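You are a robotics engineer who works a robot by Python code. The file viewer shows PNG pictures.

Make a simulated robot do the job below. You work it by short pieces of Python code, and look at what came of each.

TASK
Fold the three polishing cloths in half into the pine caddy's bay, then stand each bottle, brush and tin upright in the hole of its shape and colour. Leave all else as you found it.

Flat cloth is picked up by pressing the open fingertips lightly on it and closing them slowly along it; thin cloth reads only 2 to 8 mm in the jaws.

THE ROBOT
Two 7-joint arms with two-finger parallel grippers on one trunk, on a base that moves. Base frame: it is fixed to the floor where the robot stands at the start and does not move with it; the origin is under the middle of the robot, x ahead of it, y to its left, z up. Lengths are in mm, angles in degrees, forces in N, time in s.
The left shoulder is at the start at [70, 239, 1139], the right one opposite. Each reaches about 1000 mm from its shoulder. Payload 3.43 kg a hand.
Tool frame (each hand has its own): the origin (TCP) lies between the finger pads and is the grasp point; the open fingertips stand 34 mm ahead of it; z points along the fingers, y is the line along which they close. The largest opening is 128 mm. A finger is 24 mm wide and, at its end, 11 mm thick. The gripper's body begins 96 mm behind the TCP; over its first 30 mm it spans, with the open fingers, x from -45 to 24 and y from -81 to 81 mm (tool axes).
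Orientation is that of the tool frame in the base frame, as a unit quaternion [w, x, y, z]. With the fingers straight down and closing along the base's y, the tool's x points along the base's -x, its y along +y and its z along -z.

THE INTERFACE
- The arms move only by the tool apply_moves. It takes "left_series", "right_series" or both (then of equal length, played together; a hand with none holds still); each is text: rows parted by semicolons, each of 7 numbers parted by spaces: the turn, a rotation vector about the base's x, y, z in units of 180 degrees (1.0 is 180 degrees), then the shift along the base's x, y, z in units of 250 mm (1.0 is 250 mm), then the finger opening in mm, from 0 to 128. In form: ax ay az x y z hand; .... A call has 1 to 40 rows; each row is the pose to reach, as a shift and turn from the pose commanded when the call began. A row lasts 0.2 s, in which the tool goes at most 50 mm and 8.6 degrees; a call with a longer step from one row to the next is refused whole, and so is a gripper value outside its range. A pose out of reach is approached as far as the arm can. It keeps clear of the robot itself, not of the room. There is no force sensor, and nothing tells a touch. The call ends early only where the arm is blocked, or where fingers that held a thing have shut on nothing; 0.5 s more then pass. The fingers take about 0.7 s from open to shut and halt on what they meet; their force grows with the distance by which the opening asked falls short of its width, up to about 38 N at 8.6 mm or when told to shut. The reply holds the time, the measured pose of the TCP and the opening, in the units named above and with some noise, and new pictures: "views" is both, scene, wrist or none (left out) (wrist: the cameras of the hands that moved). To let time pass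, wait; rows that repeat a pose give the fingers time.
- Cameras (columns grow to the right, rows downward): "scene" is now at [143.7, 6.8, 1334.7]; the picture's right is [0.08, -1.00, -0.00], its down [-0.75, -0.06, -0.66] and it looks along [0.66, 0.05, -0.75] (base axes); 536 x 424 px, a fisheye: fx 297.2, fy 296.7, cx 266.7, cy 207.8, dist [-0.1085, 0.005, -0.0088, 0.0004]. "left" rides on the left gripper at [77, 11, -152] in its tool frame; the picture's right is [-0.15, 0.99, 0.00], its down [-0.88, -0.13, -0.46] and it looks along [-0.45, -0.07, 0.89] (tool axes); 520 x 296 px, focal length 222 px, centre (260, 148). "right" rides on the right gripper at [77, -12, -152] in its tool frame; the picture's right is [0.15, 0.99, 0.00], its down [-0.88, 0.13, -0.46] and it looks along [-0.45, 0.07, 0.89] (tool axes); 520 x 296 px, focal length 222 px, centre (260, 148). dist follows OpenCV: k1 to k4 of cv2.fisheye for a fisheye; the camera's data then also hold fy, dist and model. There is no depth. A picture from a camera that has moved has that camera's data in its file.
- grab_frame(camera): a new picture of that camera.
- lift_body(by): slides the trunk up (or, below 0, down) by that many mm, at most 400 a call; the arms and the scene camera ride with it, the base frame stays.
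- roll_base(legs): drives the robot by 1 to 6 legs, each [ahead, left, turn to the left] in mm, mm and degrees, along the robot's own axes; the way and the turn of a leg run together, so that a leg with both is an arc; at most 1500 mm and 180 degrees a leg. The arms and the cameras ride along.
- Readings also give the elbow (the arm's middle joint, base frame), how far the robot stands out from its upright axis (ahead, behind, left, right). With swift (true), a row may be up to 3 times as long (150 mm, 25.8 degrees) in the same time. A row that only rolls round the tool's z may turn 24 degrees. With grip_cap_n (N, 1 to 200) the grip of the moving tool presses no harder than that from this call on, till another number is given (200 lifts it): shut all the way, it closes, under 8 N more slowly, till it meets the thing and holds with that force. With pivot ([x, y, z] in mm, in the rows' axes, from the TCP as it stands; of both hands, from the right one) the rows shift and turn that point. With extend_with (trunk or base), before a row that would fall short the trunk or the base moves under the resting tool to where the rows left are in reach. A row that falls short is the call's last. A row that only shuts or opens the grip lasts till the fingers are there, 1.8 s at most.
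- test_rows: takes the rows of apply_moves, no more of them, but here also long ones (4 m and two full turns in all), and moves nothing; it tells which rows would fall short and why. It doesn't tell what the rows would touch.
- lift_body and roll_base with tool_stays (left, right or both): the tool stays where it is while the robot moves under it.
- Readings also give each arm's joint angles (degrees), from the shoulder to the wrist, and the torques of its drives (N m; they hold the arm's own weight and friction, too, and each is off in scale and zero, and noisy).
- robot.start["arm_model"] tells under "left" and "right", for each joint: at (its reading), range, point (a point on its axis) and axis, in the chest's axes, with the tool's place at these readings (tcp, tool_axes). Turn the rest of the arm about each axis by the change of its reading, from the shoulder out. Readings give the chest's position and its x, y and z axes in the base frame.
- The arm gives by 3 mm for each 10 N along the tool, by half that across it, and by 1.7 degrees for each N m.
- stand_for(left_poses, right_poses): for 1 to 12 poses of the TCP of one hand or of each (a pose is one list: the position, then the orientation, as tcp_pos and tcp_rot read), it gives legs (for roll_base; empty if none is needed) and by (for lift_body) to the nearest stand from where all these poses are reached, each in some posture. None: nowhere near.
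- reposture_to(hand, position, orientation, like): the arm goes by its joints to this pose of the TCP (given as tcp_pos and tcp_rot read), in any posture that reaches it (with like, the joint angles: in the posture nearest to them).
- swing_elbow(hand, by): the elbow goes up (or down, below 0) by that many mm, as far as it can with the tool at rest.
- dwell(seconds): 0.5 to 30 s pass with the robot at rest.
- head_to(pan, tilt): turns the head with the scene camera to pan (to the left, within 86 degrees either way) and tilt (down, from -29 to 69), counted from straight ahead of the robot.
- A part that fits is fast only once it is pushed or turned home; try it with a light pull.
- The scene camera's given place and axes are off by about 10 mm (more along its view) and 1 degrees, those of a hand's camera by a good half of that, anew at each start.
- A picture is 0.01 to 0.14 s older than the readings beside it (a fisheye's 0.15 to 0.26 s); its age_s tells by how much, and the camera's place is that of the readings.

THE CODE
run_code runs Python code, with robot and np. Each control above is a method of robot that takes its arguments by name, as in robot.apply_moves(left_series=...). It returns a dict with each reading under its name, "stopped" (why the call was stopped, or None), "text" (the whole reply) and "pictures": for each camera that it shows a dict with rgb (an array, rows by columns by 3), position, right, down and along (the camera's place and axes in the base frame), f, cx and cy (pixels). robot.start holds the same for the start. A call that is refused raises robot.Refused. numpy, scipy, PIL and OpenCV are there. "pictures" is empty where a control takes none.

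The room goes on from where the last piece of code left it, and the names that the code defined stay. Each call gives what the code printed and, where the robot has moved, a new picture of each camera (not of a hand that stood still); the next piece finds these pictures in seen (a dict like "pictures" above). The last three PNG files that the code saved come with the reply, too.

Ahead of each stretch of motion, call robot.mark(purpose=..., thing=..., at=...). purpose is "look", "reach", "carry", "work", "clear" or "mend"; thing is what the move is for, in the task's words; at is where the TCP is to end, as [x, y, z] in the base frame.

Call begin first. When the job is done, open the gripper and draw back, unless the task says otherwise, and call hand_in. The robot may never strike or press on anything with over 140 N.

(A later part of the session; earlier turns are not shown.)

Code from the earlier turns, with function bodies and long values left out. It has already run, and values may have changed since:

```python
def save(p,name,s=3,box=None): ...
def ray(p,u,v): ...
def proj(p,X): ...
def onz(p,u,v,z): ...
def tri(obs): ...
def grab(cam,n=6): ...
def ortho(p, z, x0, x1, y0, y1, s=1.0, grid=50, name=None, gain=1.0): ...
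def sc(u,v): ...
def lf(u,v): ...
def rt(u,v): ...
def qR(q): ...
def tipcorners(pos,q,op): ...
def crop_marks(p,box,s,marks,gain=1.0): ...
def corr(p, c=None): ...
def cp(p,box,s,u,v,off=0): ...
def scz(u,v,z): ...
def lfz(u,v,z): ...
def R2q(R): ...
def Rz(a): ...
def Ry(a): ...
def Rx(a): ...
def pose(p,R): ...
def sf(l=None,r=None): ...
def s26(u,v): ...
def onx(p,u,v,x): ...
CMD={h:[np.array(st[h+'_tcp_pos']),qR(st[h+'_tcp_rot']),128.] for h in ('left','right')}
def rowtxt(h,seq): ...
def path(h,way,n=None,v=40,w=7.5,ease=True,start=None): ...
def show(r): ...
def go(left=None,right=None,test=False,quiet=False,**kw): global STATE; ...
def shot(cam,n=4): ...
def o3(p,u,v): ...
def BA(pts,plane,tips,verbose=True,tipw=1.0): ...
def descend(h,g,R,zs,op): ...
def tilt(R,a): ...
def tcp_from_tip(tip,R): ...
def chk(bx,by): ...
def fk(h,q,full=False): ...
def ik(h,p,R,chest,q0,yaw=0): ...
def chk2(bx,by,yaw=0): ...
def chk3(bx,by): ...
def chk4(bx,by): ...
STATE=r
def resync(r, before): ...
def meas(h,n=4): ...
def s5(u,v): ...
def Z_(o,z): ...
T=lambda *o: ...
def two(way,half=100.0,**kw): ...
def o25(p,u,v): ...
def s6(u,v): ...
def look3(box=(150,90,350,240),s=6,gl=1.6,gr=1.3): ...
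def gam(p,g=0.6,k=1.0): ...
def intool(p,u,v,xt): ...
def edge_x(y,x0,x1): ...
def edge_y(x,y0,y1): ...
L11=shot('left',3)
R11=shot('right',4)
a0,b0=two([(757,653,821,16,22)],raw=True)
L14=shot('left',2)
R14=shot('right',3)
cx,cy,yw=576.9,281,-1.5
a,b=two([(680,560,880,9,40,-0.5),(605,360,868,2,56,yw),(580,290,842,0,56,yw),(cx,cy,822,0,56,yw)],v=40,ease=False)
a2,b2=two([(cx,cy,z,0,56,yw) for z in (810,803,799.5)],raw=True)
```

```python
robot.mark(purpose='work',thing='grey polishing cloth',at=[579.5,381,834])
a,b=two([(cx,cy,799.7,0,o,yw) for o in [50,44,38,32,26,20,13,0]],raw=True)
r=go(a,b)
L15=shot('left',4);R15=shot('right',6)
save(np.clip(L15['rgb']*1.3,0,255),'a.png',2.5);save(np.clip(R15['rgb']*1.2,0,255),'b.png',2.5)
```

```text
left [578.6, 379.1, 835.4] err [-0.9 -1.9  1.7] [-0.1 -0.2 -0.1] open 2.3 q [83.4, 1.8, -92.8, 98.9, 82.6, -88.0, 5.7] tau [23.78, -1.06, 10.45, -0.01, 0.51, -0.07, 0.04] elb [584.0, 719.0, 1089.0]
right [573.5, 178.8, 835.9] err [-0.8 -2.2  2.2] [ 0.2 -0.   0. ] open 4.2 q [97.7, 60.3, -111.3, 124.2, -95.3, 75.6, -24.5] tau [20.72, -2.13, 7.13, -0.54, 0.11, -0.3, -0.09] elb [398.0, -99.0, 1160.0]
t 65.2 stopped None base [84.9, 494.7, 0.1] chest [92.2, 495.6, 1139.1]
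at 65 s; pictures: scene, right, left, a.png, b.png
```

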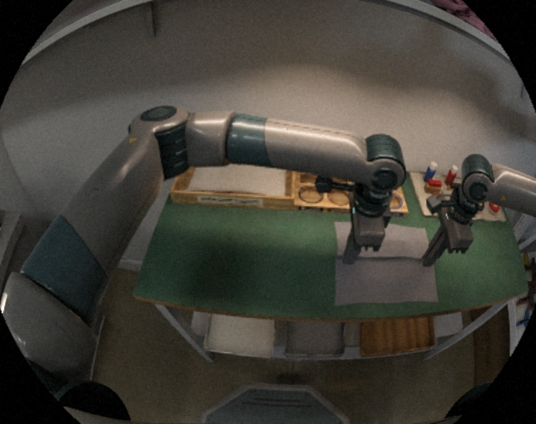

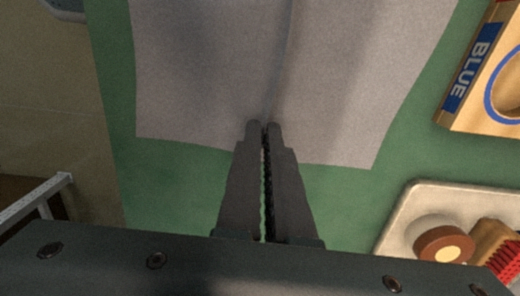

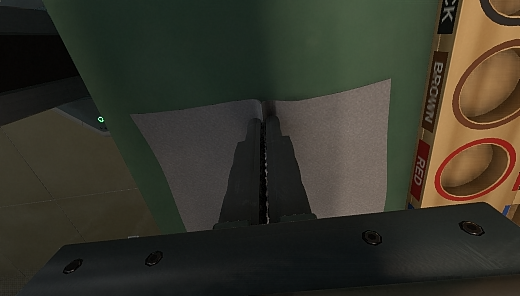

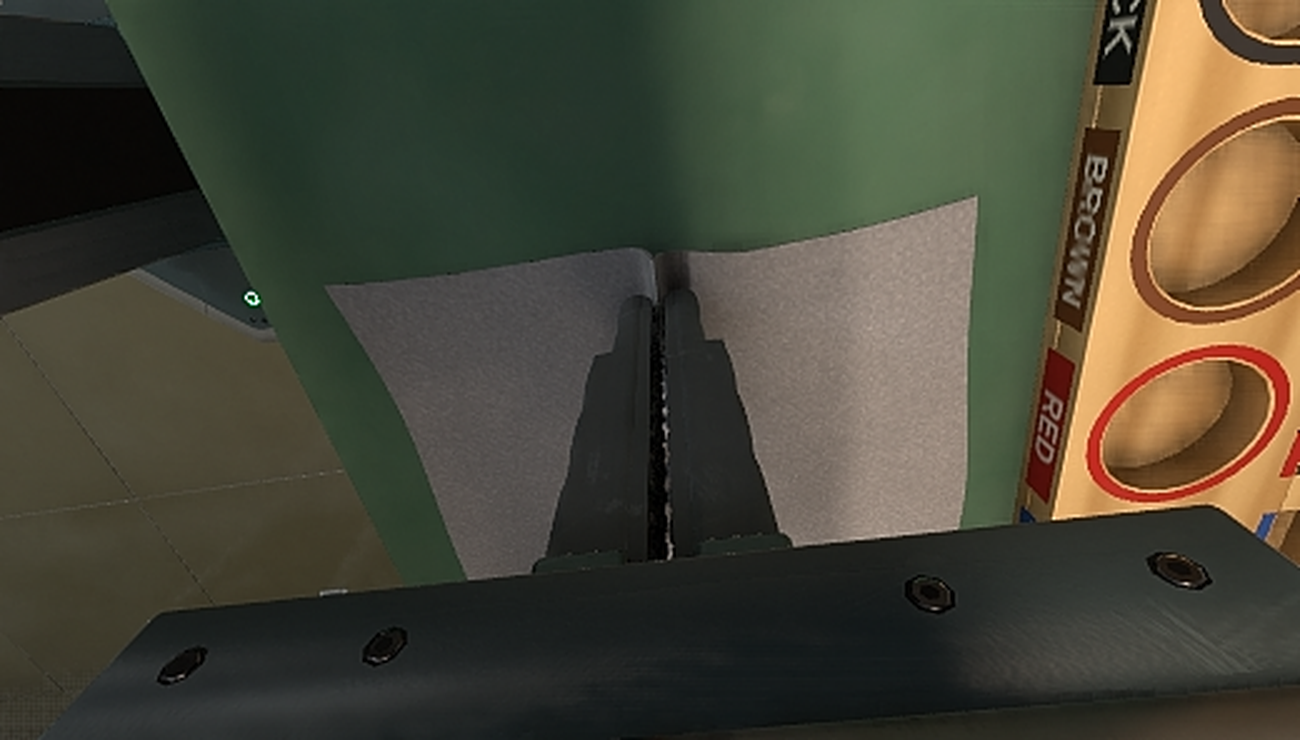

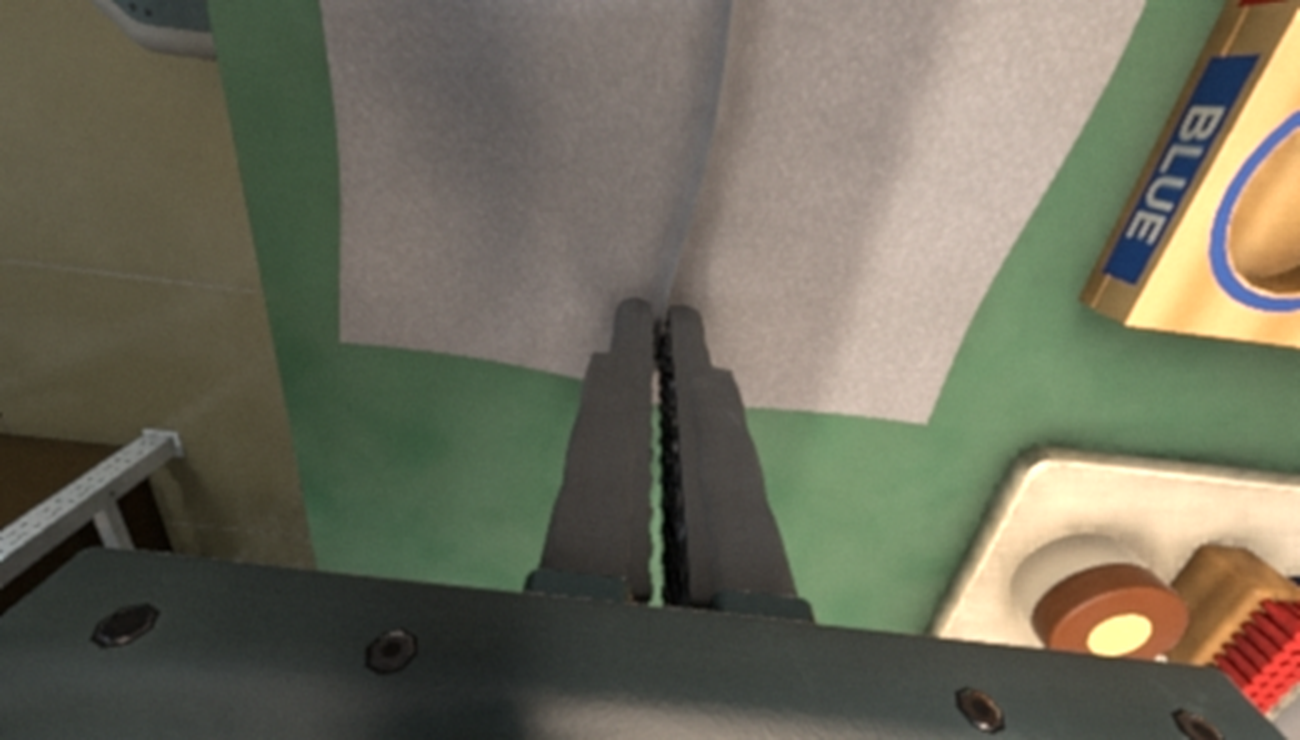

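```python
robot.mark(purpose='carry',thing='grey polishing cloth',at=[748,753,857])
a,b=two([(cx,cy,860,0,0,yw),(585,290,922,2,0,yw),(625,400,955,8,0,-1),(700,570,962,18,0,-0.5),(785,645,962,26,0),(850,652,952,33,0),(879,652,933,35,0)],v=31)
print(len(a)); go(a,b,test=True); r=go(a,b)
L16,R16,S16=look3()
```

```text
22
every row is in reach
left [734.6, 723.1, 993.4] err [-124.9  -28.9   32.5] [-0.2 12.  -0.3] open 2.3 q [94.8, 45.2, -84.1, 112.2, 75.4, -87.7, -23.8] tau [23.83, -0.18, 11.34, -2.09, -0.52, 0.04, 0.11] elb [481.0, 1019.0, 1167.0]
right [732.5, 521.7, 994.2] err [-127.   -30.3   33.3] [-0.1 12.7 -0.3] open 2.3 q [108.3, 12.8, -101.9, 98.5, -96.0, 78.2, -2.9] tau [35.41, 0.06, 9.0, -2.25, 0.06, 0.28, -0.11] elb [565.0, 195.0, 1263.0]
t 69.4 stopped stopped in row 19 (right hand): the arm was blocked; the commanded pose is now the measured one base [84.7, 494.8, 0.1] chest [92.1, 498.5, 1136.2]
time: 69.4
left_tcp_pos: [734.6, 723.1, 993.4]
left_tcp_rot: [0.143, 0.694, 0.691, 0.139]
left_opening: 2.3
left_joint angles: [94.8, 45.2, -84.1, 112.2, 75.4, -87.7, -23.8]
left_joint torques: [23.83, -0.18, 11.34, -2.09, -0.52, 0.04, 0.11]
left_elbow: [481.0, 1019.0, 1167.0]
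right_tcp_pos: [732.5, 521.7, 994.2]
right_tcp_rot: [0.138, 0.695, 0.692, 0.136]
right_opening: 2.3
right_joint angles: [108.3, 12.8, -101.9, 98.5, -96.0, 78.2, -2.9]
right_joint torques: [35.41, 0.06, 9.0, -2.25, 0.06, 0.28, -0.11]
right_elbow: [565.0, 195.0, 1263.0]
left joints allow a turn about the tool's z of: [150.0, -200.0]
right joints allow a turn about the tool's z of: [190.0, -170.0]
trunk travel left (down, up): [-617.0, 323.0]
robot x, y, heading: [84.7, 494.8, 0.1]
stands out: [670.0, 300.0, 590.0, 370.0]
chest position: [92.1, 498.5, 1136.2]
chest axes: [[1.0, 0.0025, -0.0032], [-0.0025, 1.0, -0.001], [0.0032, 0.001, 1.0]]
head pan, tilt: [5.0, 48.0]
stopped in row 19 (right hand): the arm was blocked; the commanded pose is now the measured one
at 72 s; pictures: scene, right, left, a.png, b.png, c.png
```

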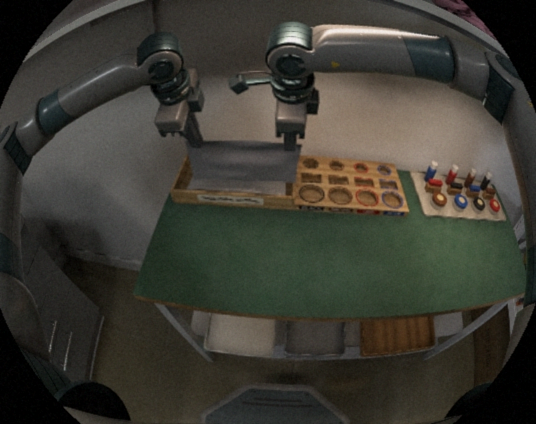

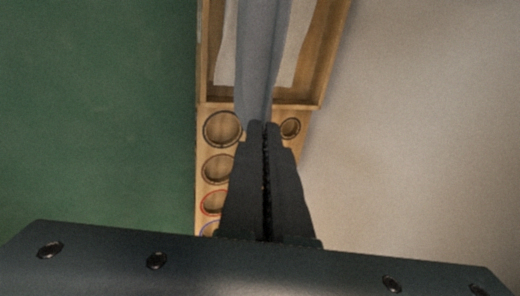

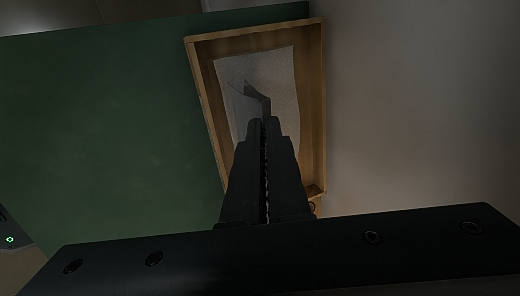

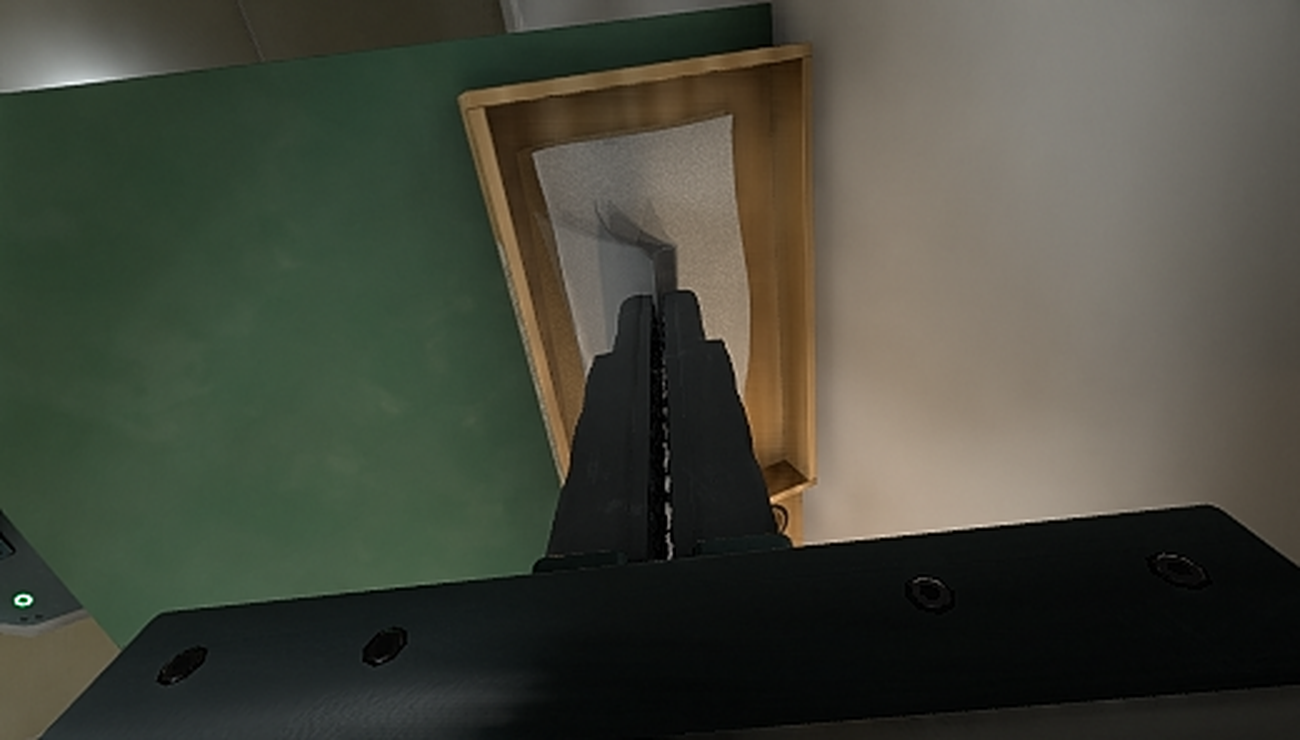

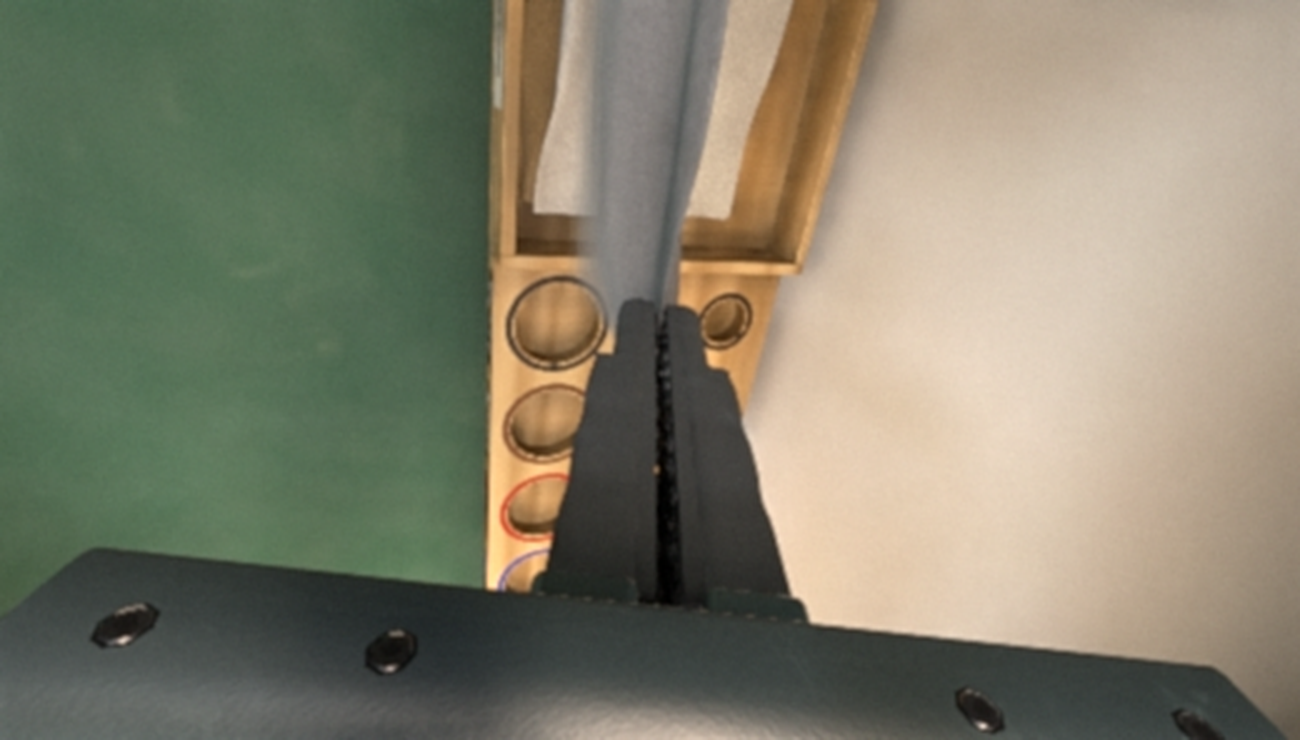

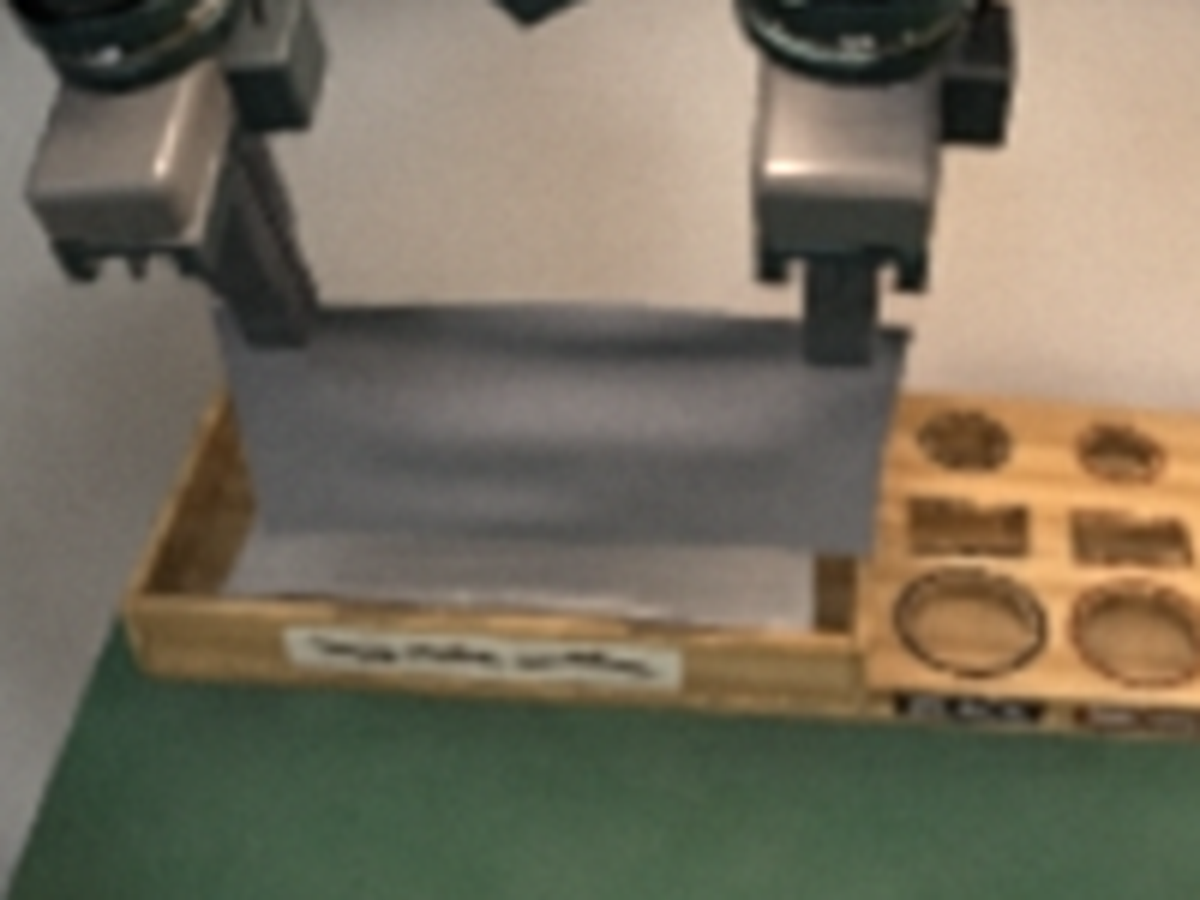

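```python
Sx=S16
save(np.clip(gam(Sx,0.6),0,255),'a.png',5,(300,0,536,170))
robot.mark(purpose='mend',thing='right elbow clear of the wall shelf',at=STATE['right_tcp_pos'])
r=robot.swing_elbow(hand='right',by=-90); STATE=r
def sync(hs=('left','right')):
    for h in hs: CMD[h][0]=np.array(STATE[h+'_tcp_pos']); CMD[h][1]=qR(STATE[h+'_tcp_rot'])
sync(); show(r)
S17=shot('scene',6)
save(np.clip(gam(S17,0.6),0,255),'b.png',2.6)
```

```text
left [733.8, 721.6, 993.8] err [0. 0. 0.] [0. 0. 0.] open 2.3 q [94.9, 45.0, -84.2, 112.5, 75.6, -88.2, -23.3] tau [22.65, -1.15, 10.85, -1.81, -0.4, 0.28, 0.05] elb [482.0, 1018.0, 1168.0]
right [732.5, 521.6, 993.3] err [0. 0. 0.] [0. 0. 0.] open 2.3 q [94.3, 13.5, -83.6, 98.7, -107.1, 94.8, -6.1] tau [35.95, -0.75, 10.14, -0.72, -0.08, 0.07, -0.1] elb [582.0, 191.0, 1173.0]
t 73.3 stopped None base [84.9, 494.7, 0.1] chest [93.7, 498.5, 1136.6]
at 74 s; pictures: scene, a.png, b.png
```

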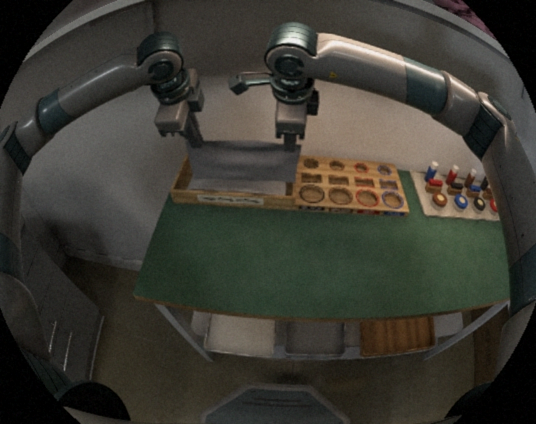

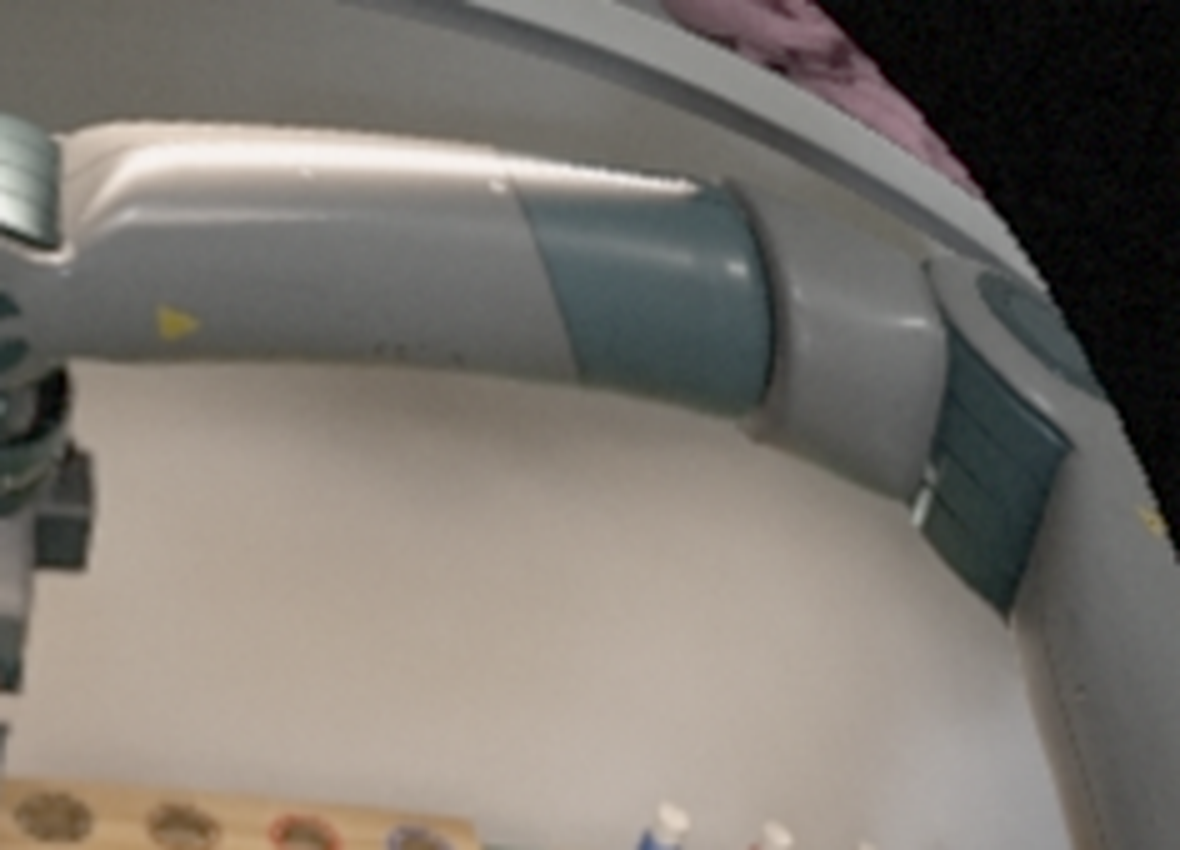

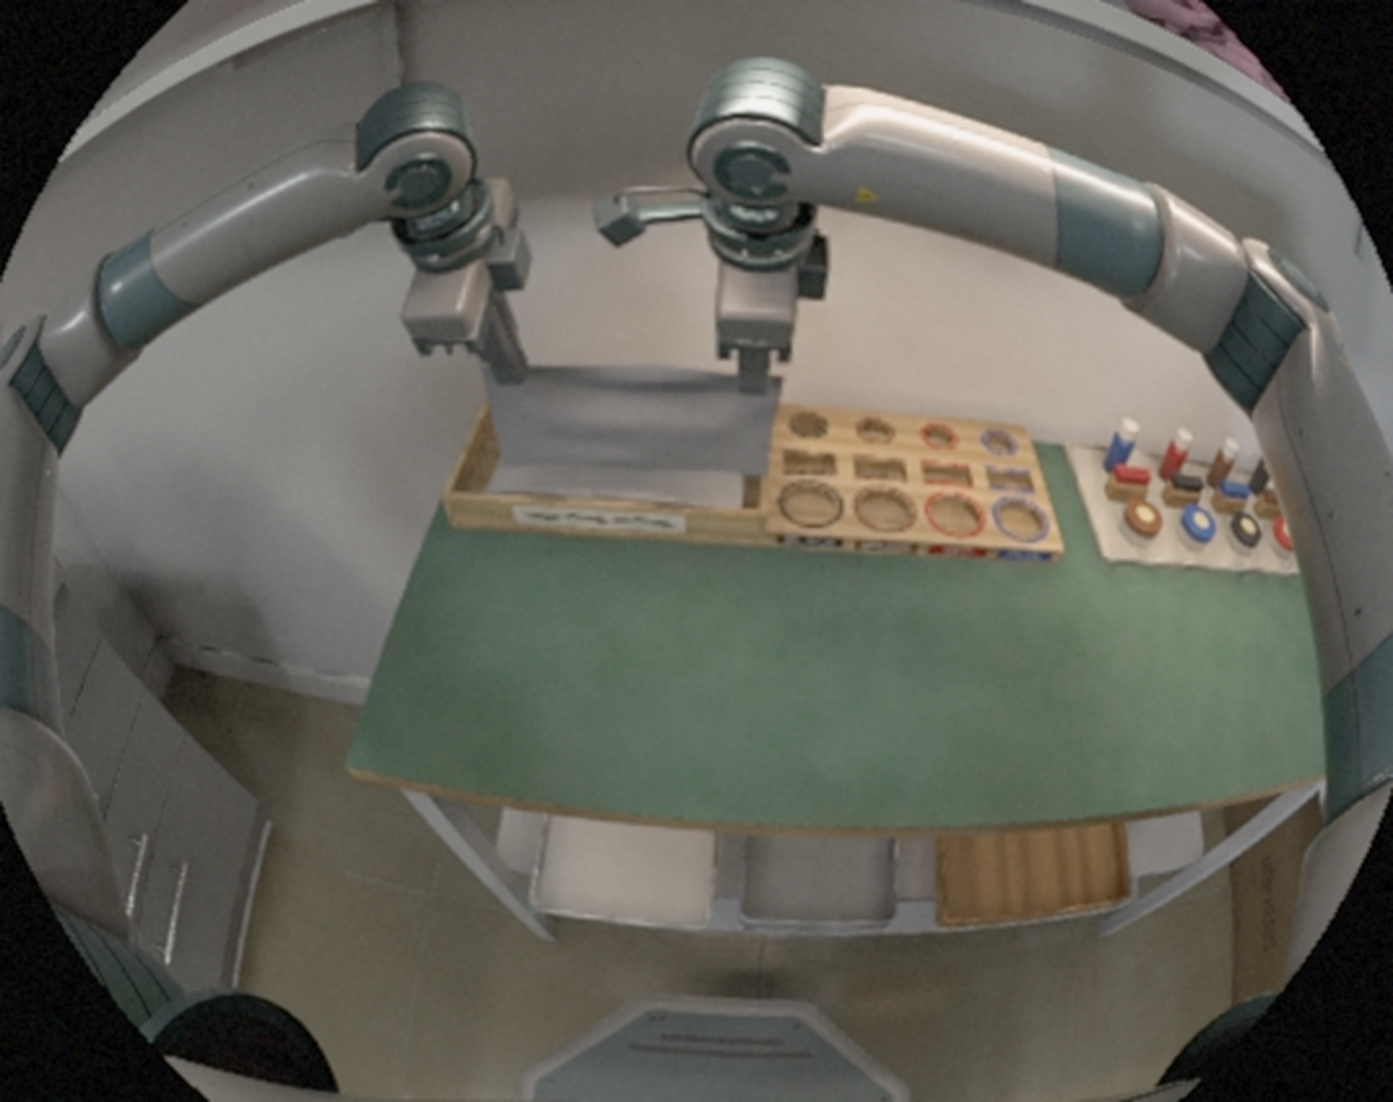

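```python
robot.mark(purpose='carry',thing='grey polishing cloth',at=[748,753,857])
a,b=two([(795,648,957,28,0),(850,652,948,33,0),(878,652,933,35,0)],v=24)
print(len(a)); go(a,b,test=True); r=go(a,b)
L18,R18,S18=look3(gl=2)
```

```text
7
every row is in reach
left [858.9, 750.9, 960.6] err [ 0.4 -1.1 -0.3] [ 0.1  0.3 -0.3] open 2.3 q [89.7, 42.5, -86.1, 96.8, 61.1, -73.5, -32.8] tau [26.36, 0.45, 11.75, -1.6, -0.52, 0.26, 0.08] elb [495.0, 1003.0, 1136.0]
right [859.1, 551.1, 961.0] err [ 0.6 -0.9  0.1] [ 0.1 -0.2 -0.1] open 2.3 q [91.7, 7.2, -89.1, 80.0, -122.6, 81.3, -14.6] tau [40.38, -0.83, 9.87, -0.58, -0.12, -0.06, -0.08] elb [588.0, 238.0, 1149.0]
t 76.6 stopped None base [84.9, 494.7, 0.1] chest [94.2, 498.7, 1135.6]
at 77 s; pictures: scene, right, left, a.png, b.png, c.png
```

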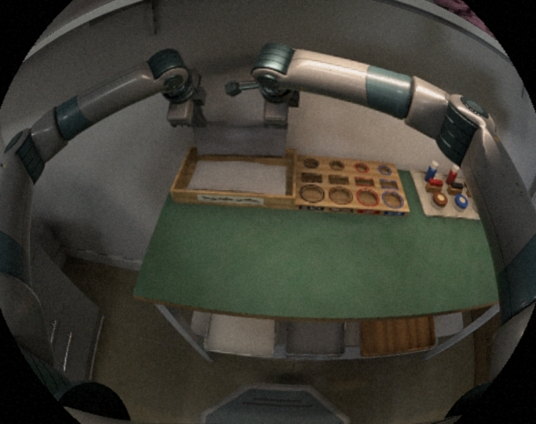

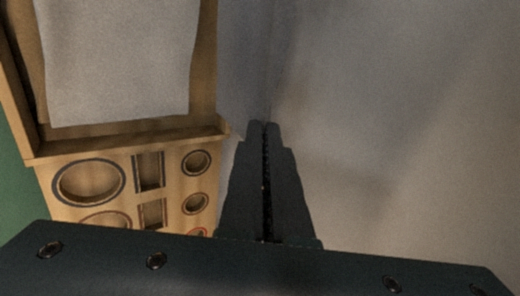

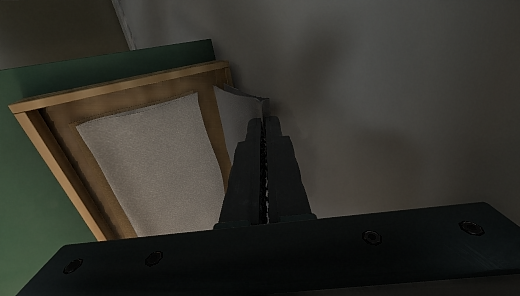

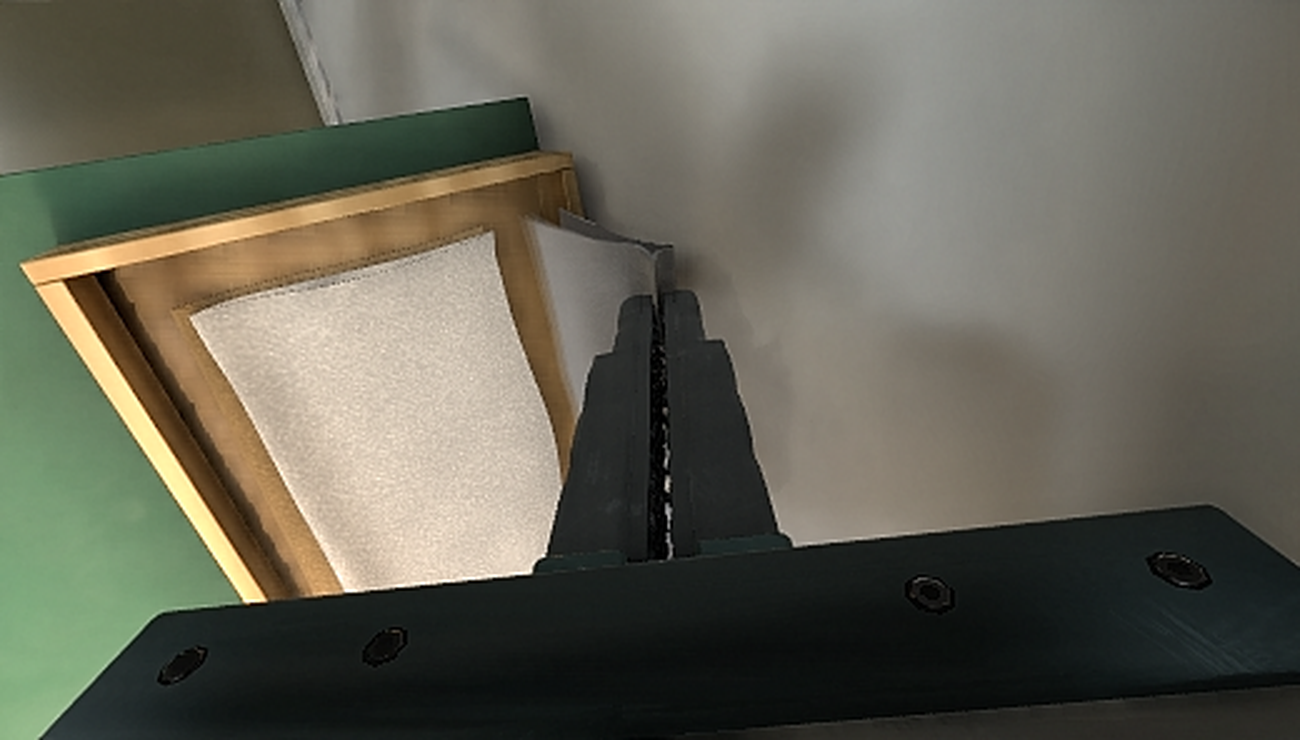

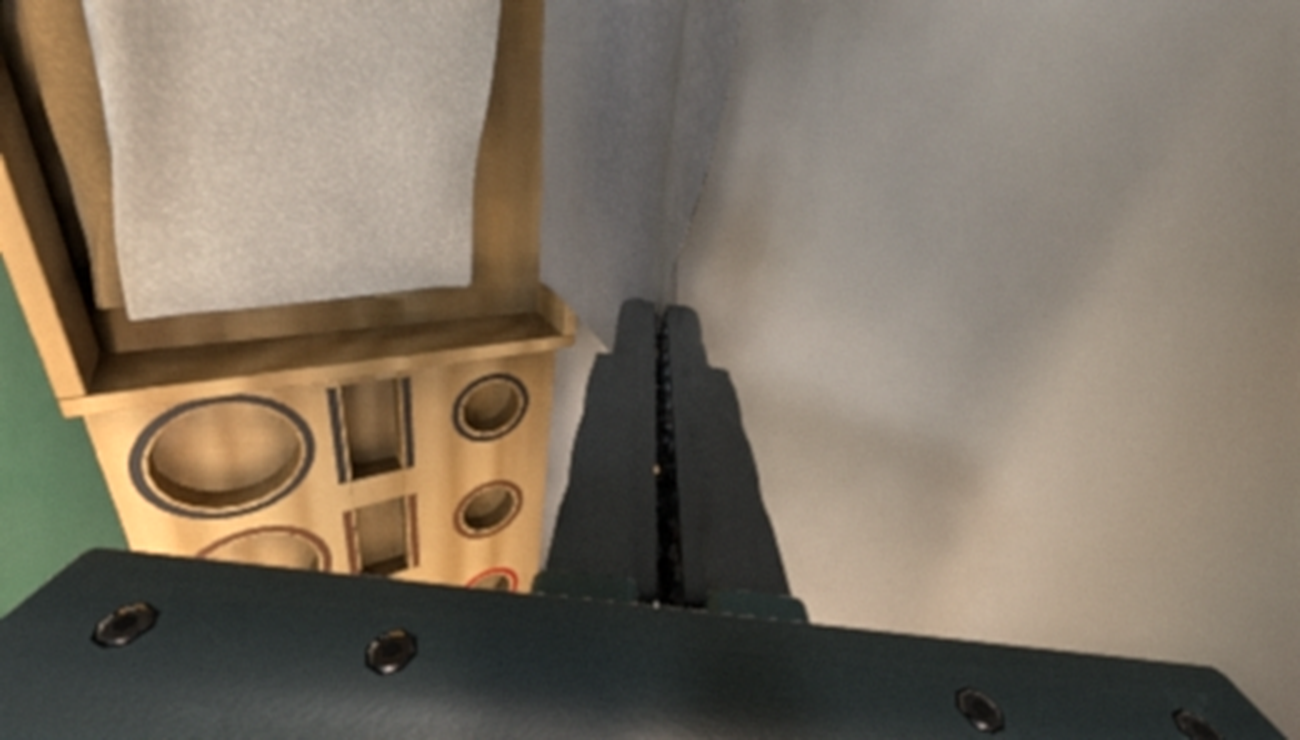

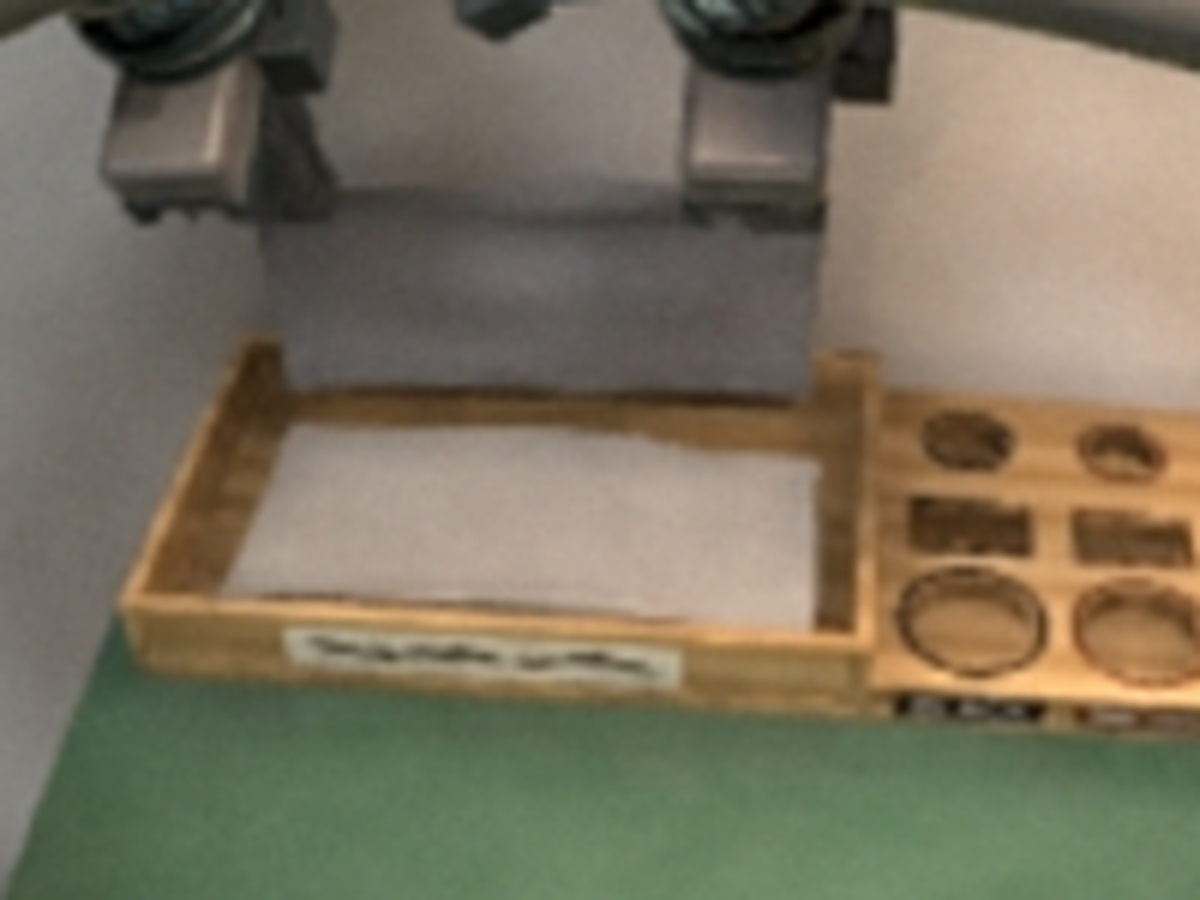

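```python
a,b=two([(868,652,921,35,0),(843,652.5,893,32,0),(806,653,856,28,0),(777,653,831,21,0),(764,653,824,18,0)],v=14)
print(len(a)); r=go(a,b)
L19,R19,S19=look3(gl=2)
```

```text
12
left [753.5, 752.0, 857.0] err [ 0.  -1.   0.7] [-0.1  0.1 -0.3] open 2.3 q [83.8, 46.1, -89.1, 105.4, 69.1, -78.5, -29.1] tau [24.09, 1.12, 11.88, -1.05, -0.14, 0.13, 0.14] elb [476.0, 1024.0, 1101.0]
right [753.4, 551.7, 857.2] err [-0.1 -1.3  0.9] [ 0.1 -0.1 -0.1] open 2.3 q [84.1, 9.0, -89.5, 88.9, -113.9, 86.2, -9.1] tau [36.95, -1.07, 10.05, 0.03, 0.14, 0.06, -0.1] elb [585.0, 224.0, 1091.0]
t 80.4 stopped None base [84.9, 494.7, 0.1] chest [93.8, 498.8, 1135.2]
at 80 s; pictures: scene, right, left, a.png, b.png, c.png
```

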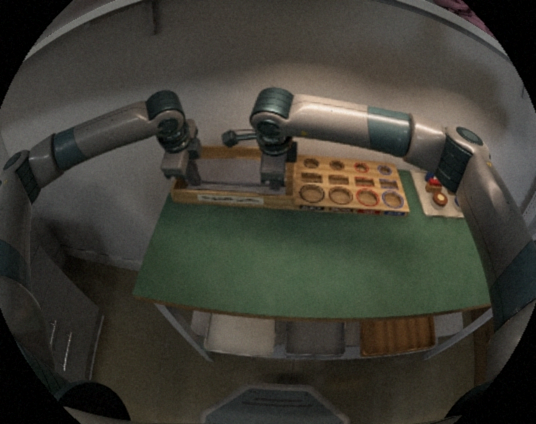

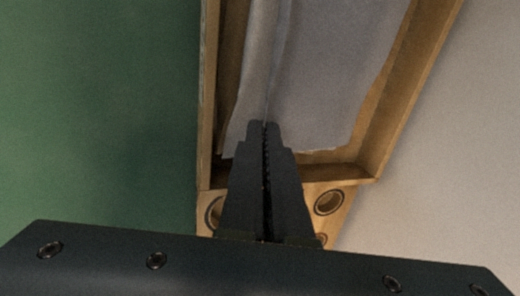

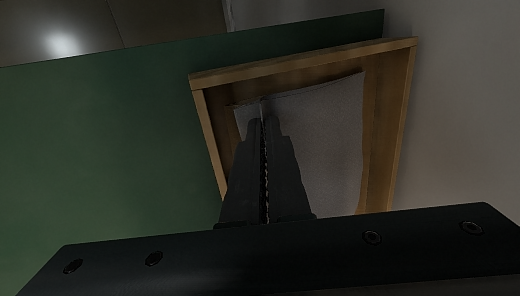

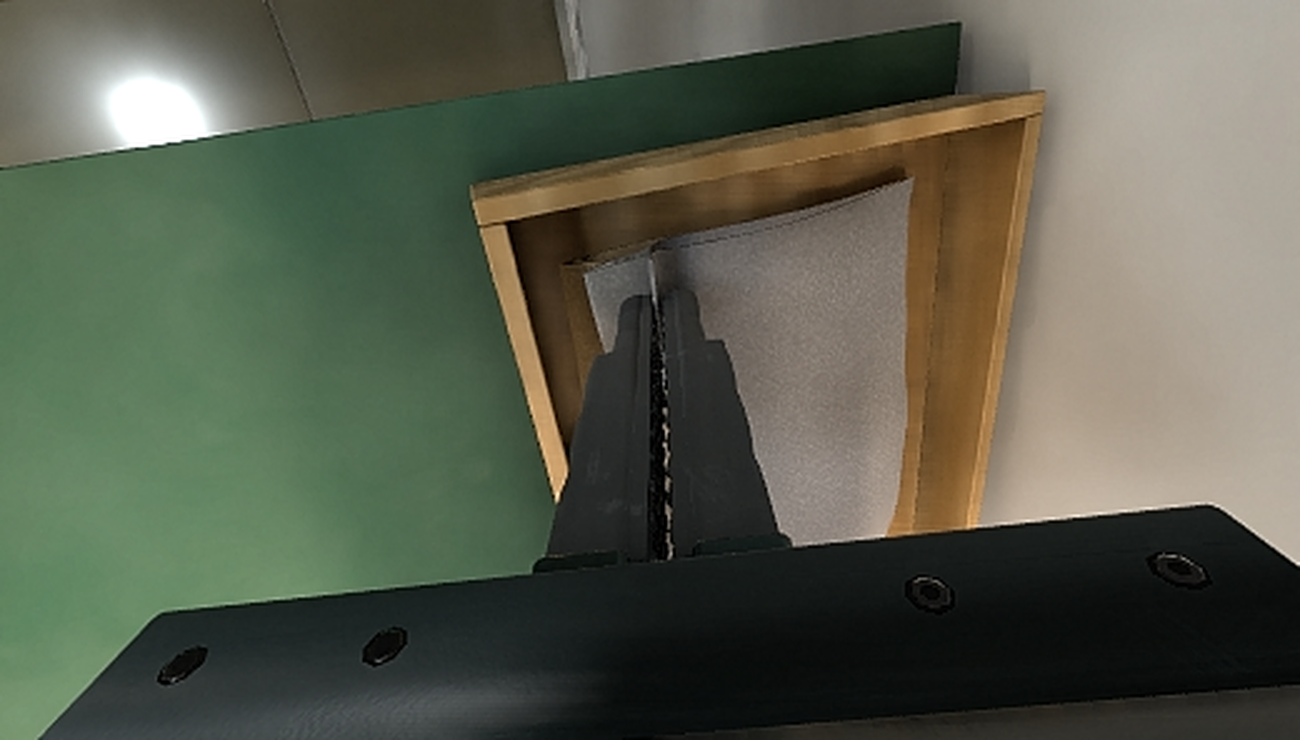

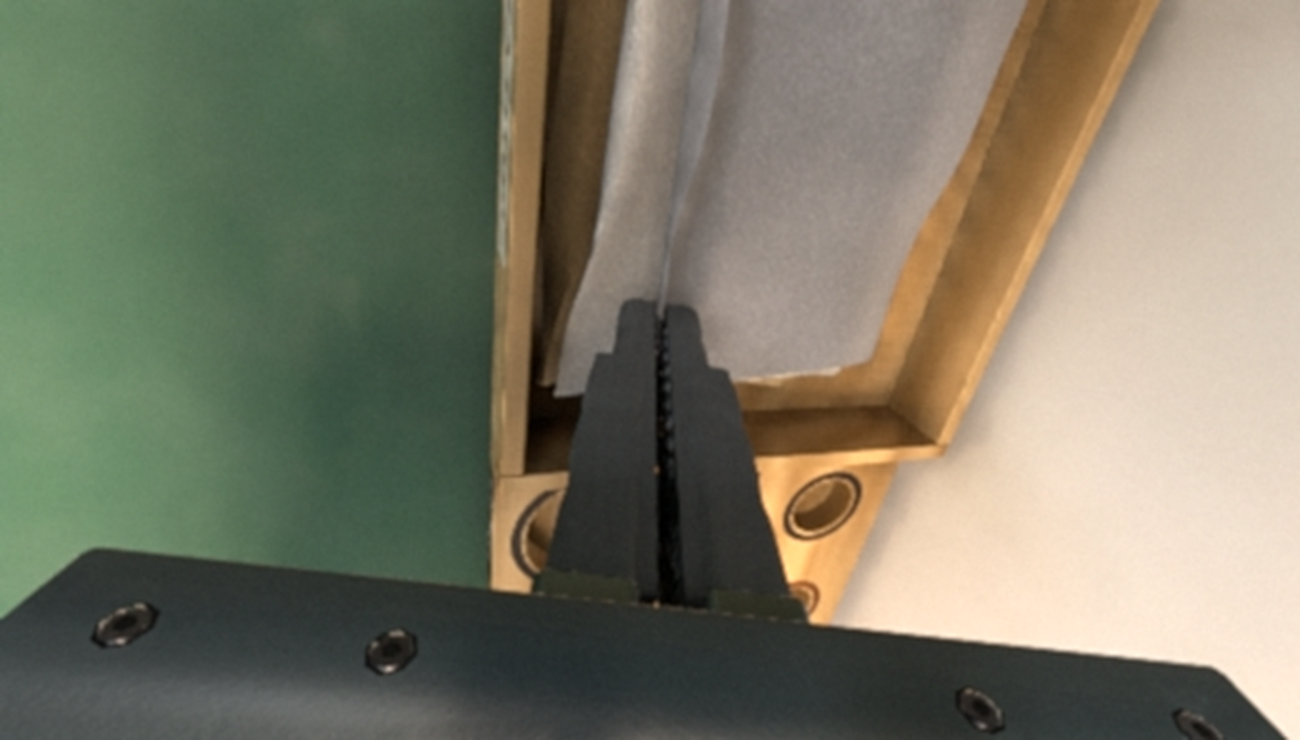

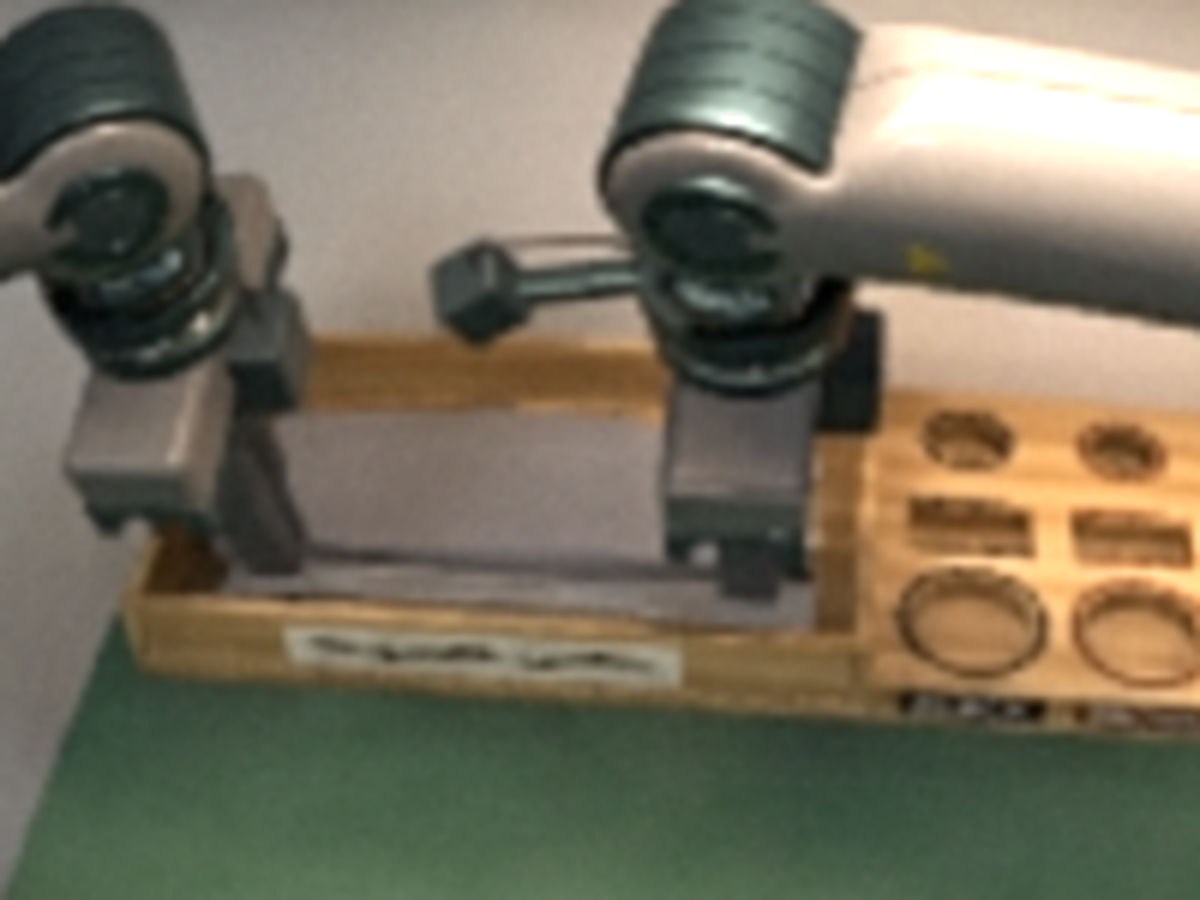

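```python
save(np.clip(L19['rgb']*2.6,0,255),'a.png',9,(220,50,390,150))
save(np.clip(R19['rgb']*1.3,0,255),'b.png',6,(200,0,440,180))
for o in [o25(L19,913,178),o25(L19,903,168),o25(R19,871,361),o25(R19,1020,0)]: print(Z_(o,810),Z_(o,816))
```

```text
[878.7 778.7 810. ] [873.5 780.2 816. ]
[873.7 783.4 810. ] [868.7 784.7 816. ]
[874.3 532.7 810. ] [868.3 535.9 816. ]
[882.2 669.8 810. ] [876.  668.3 816. ]
at 80 s; pictures: a.png, b.png
```

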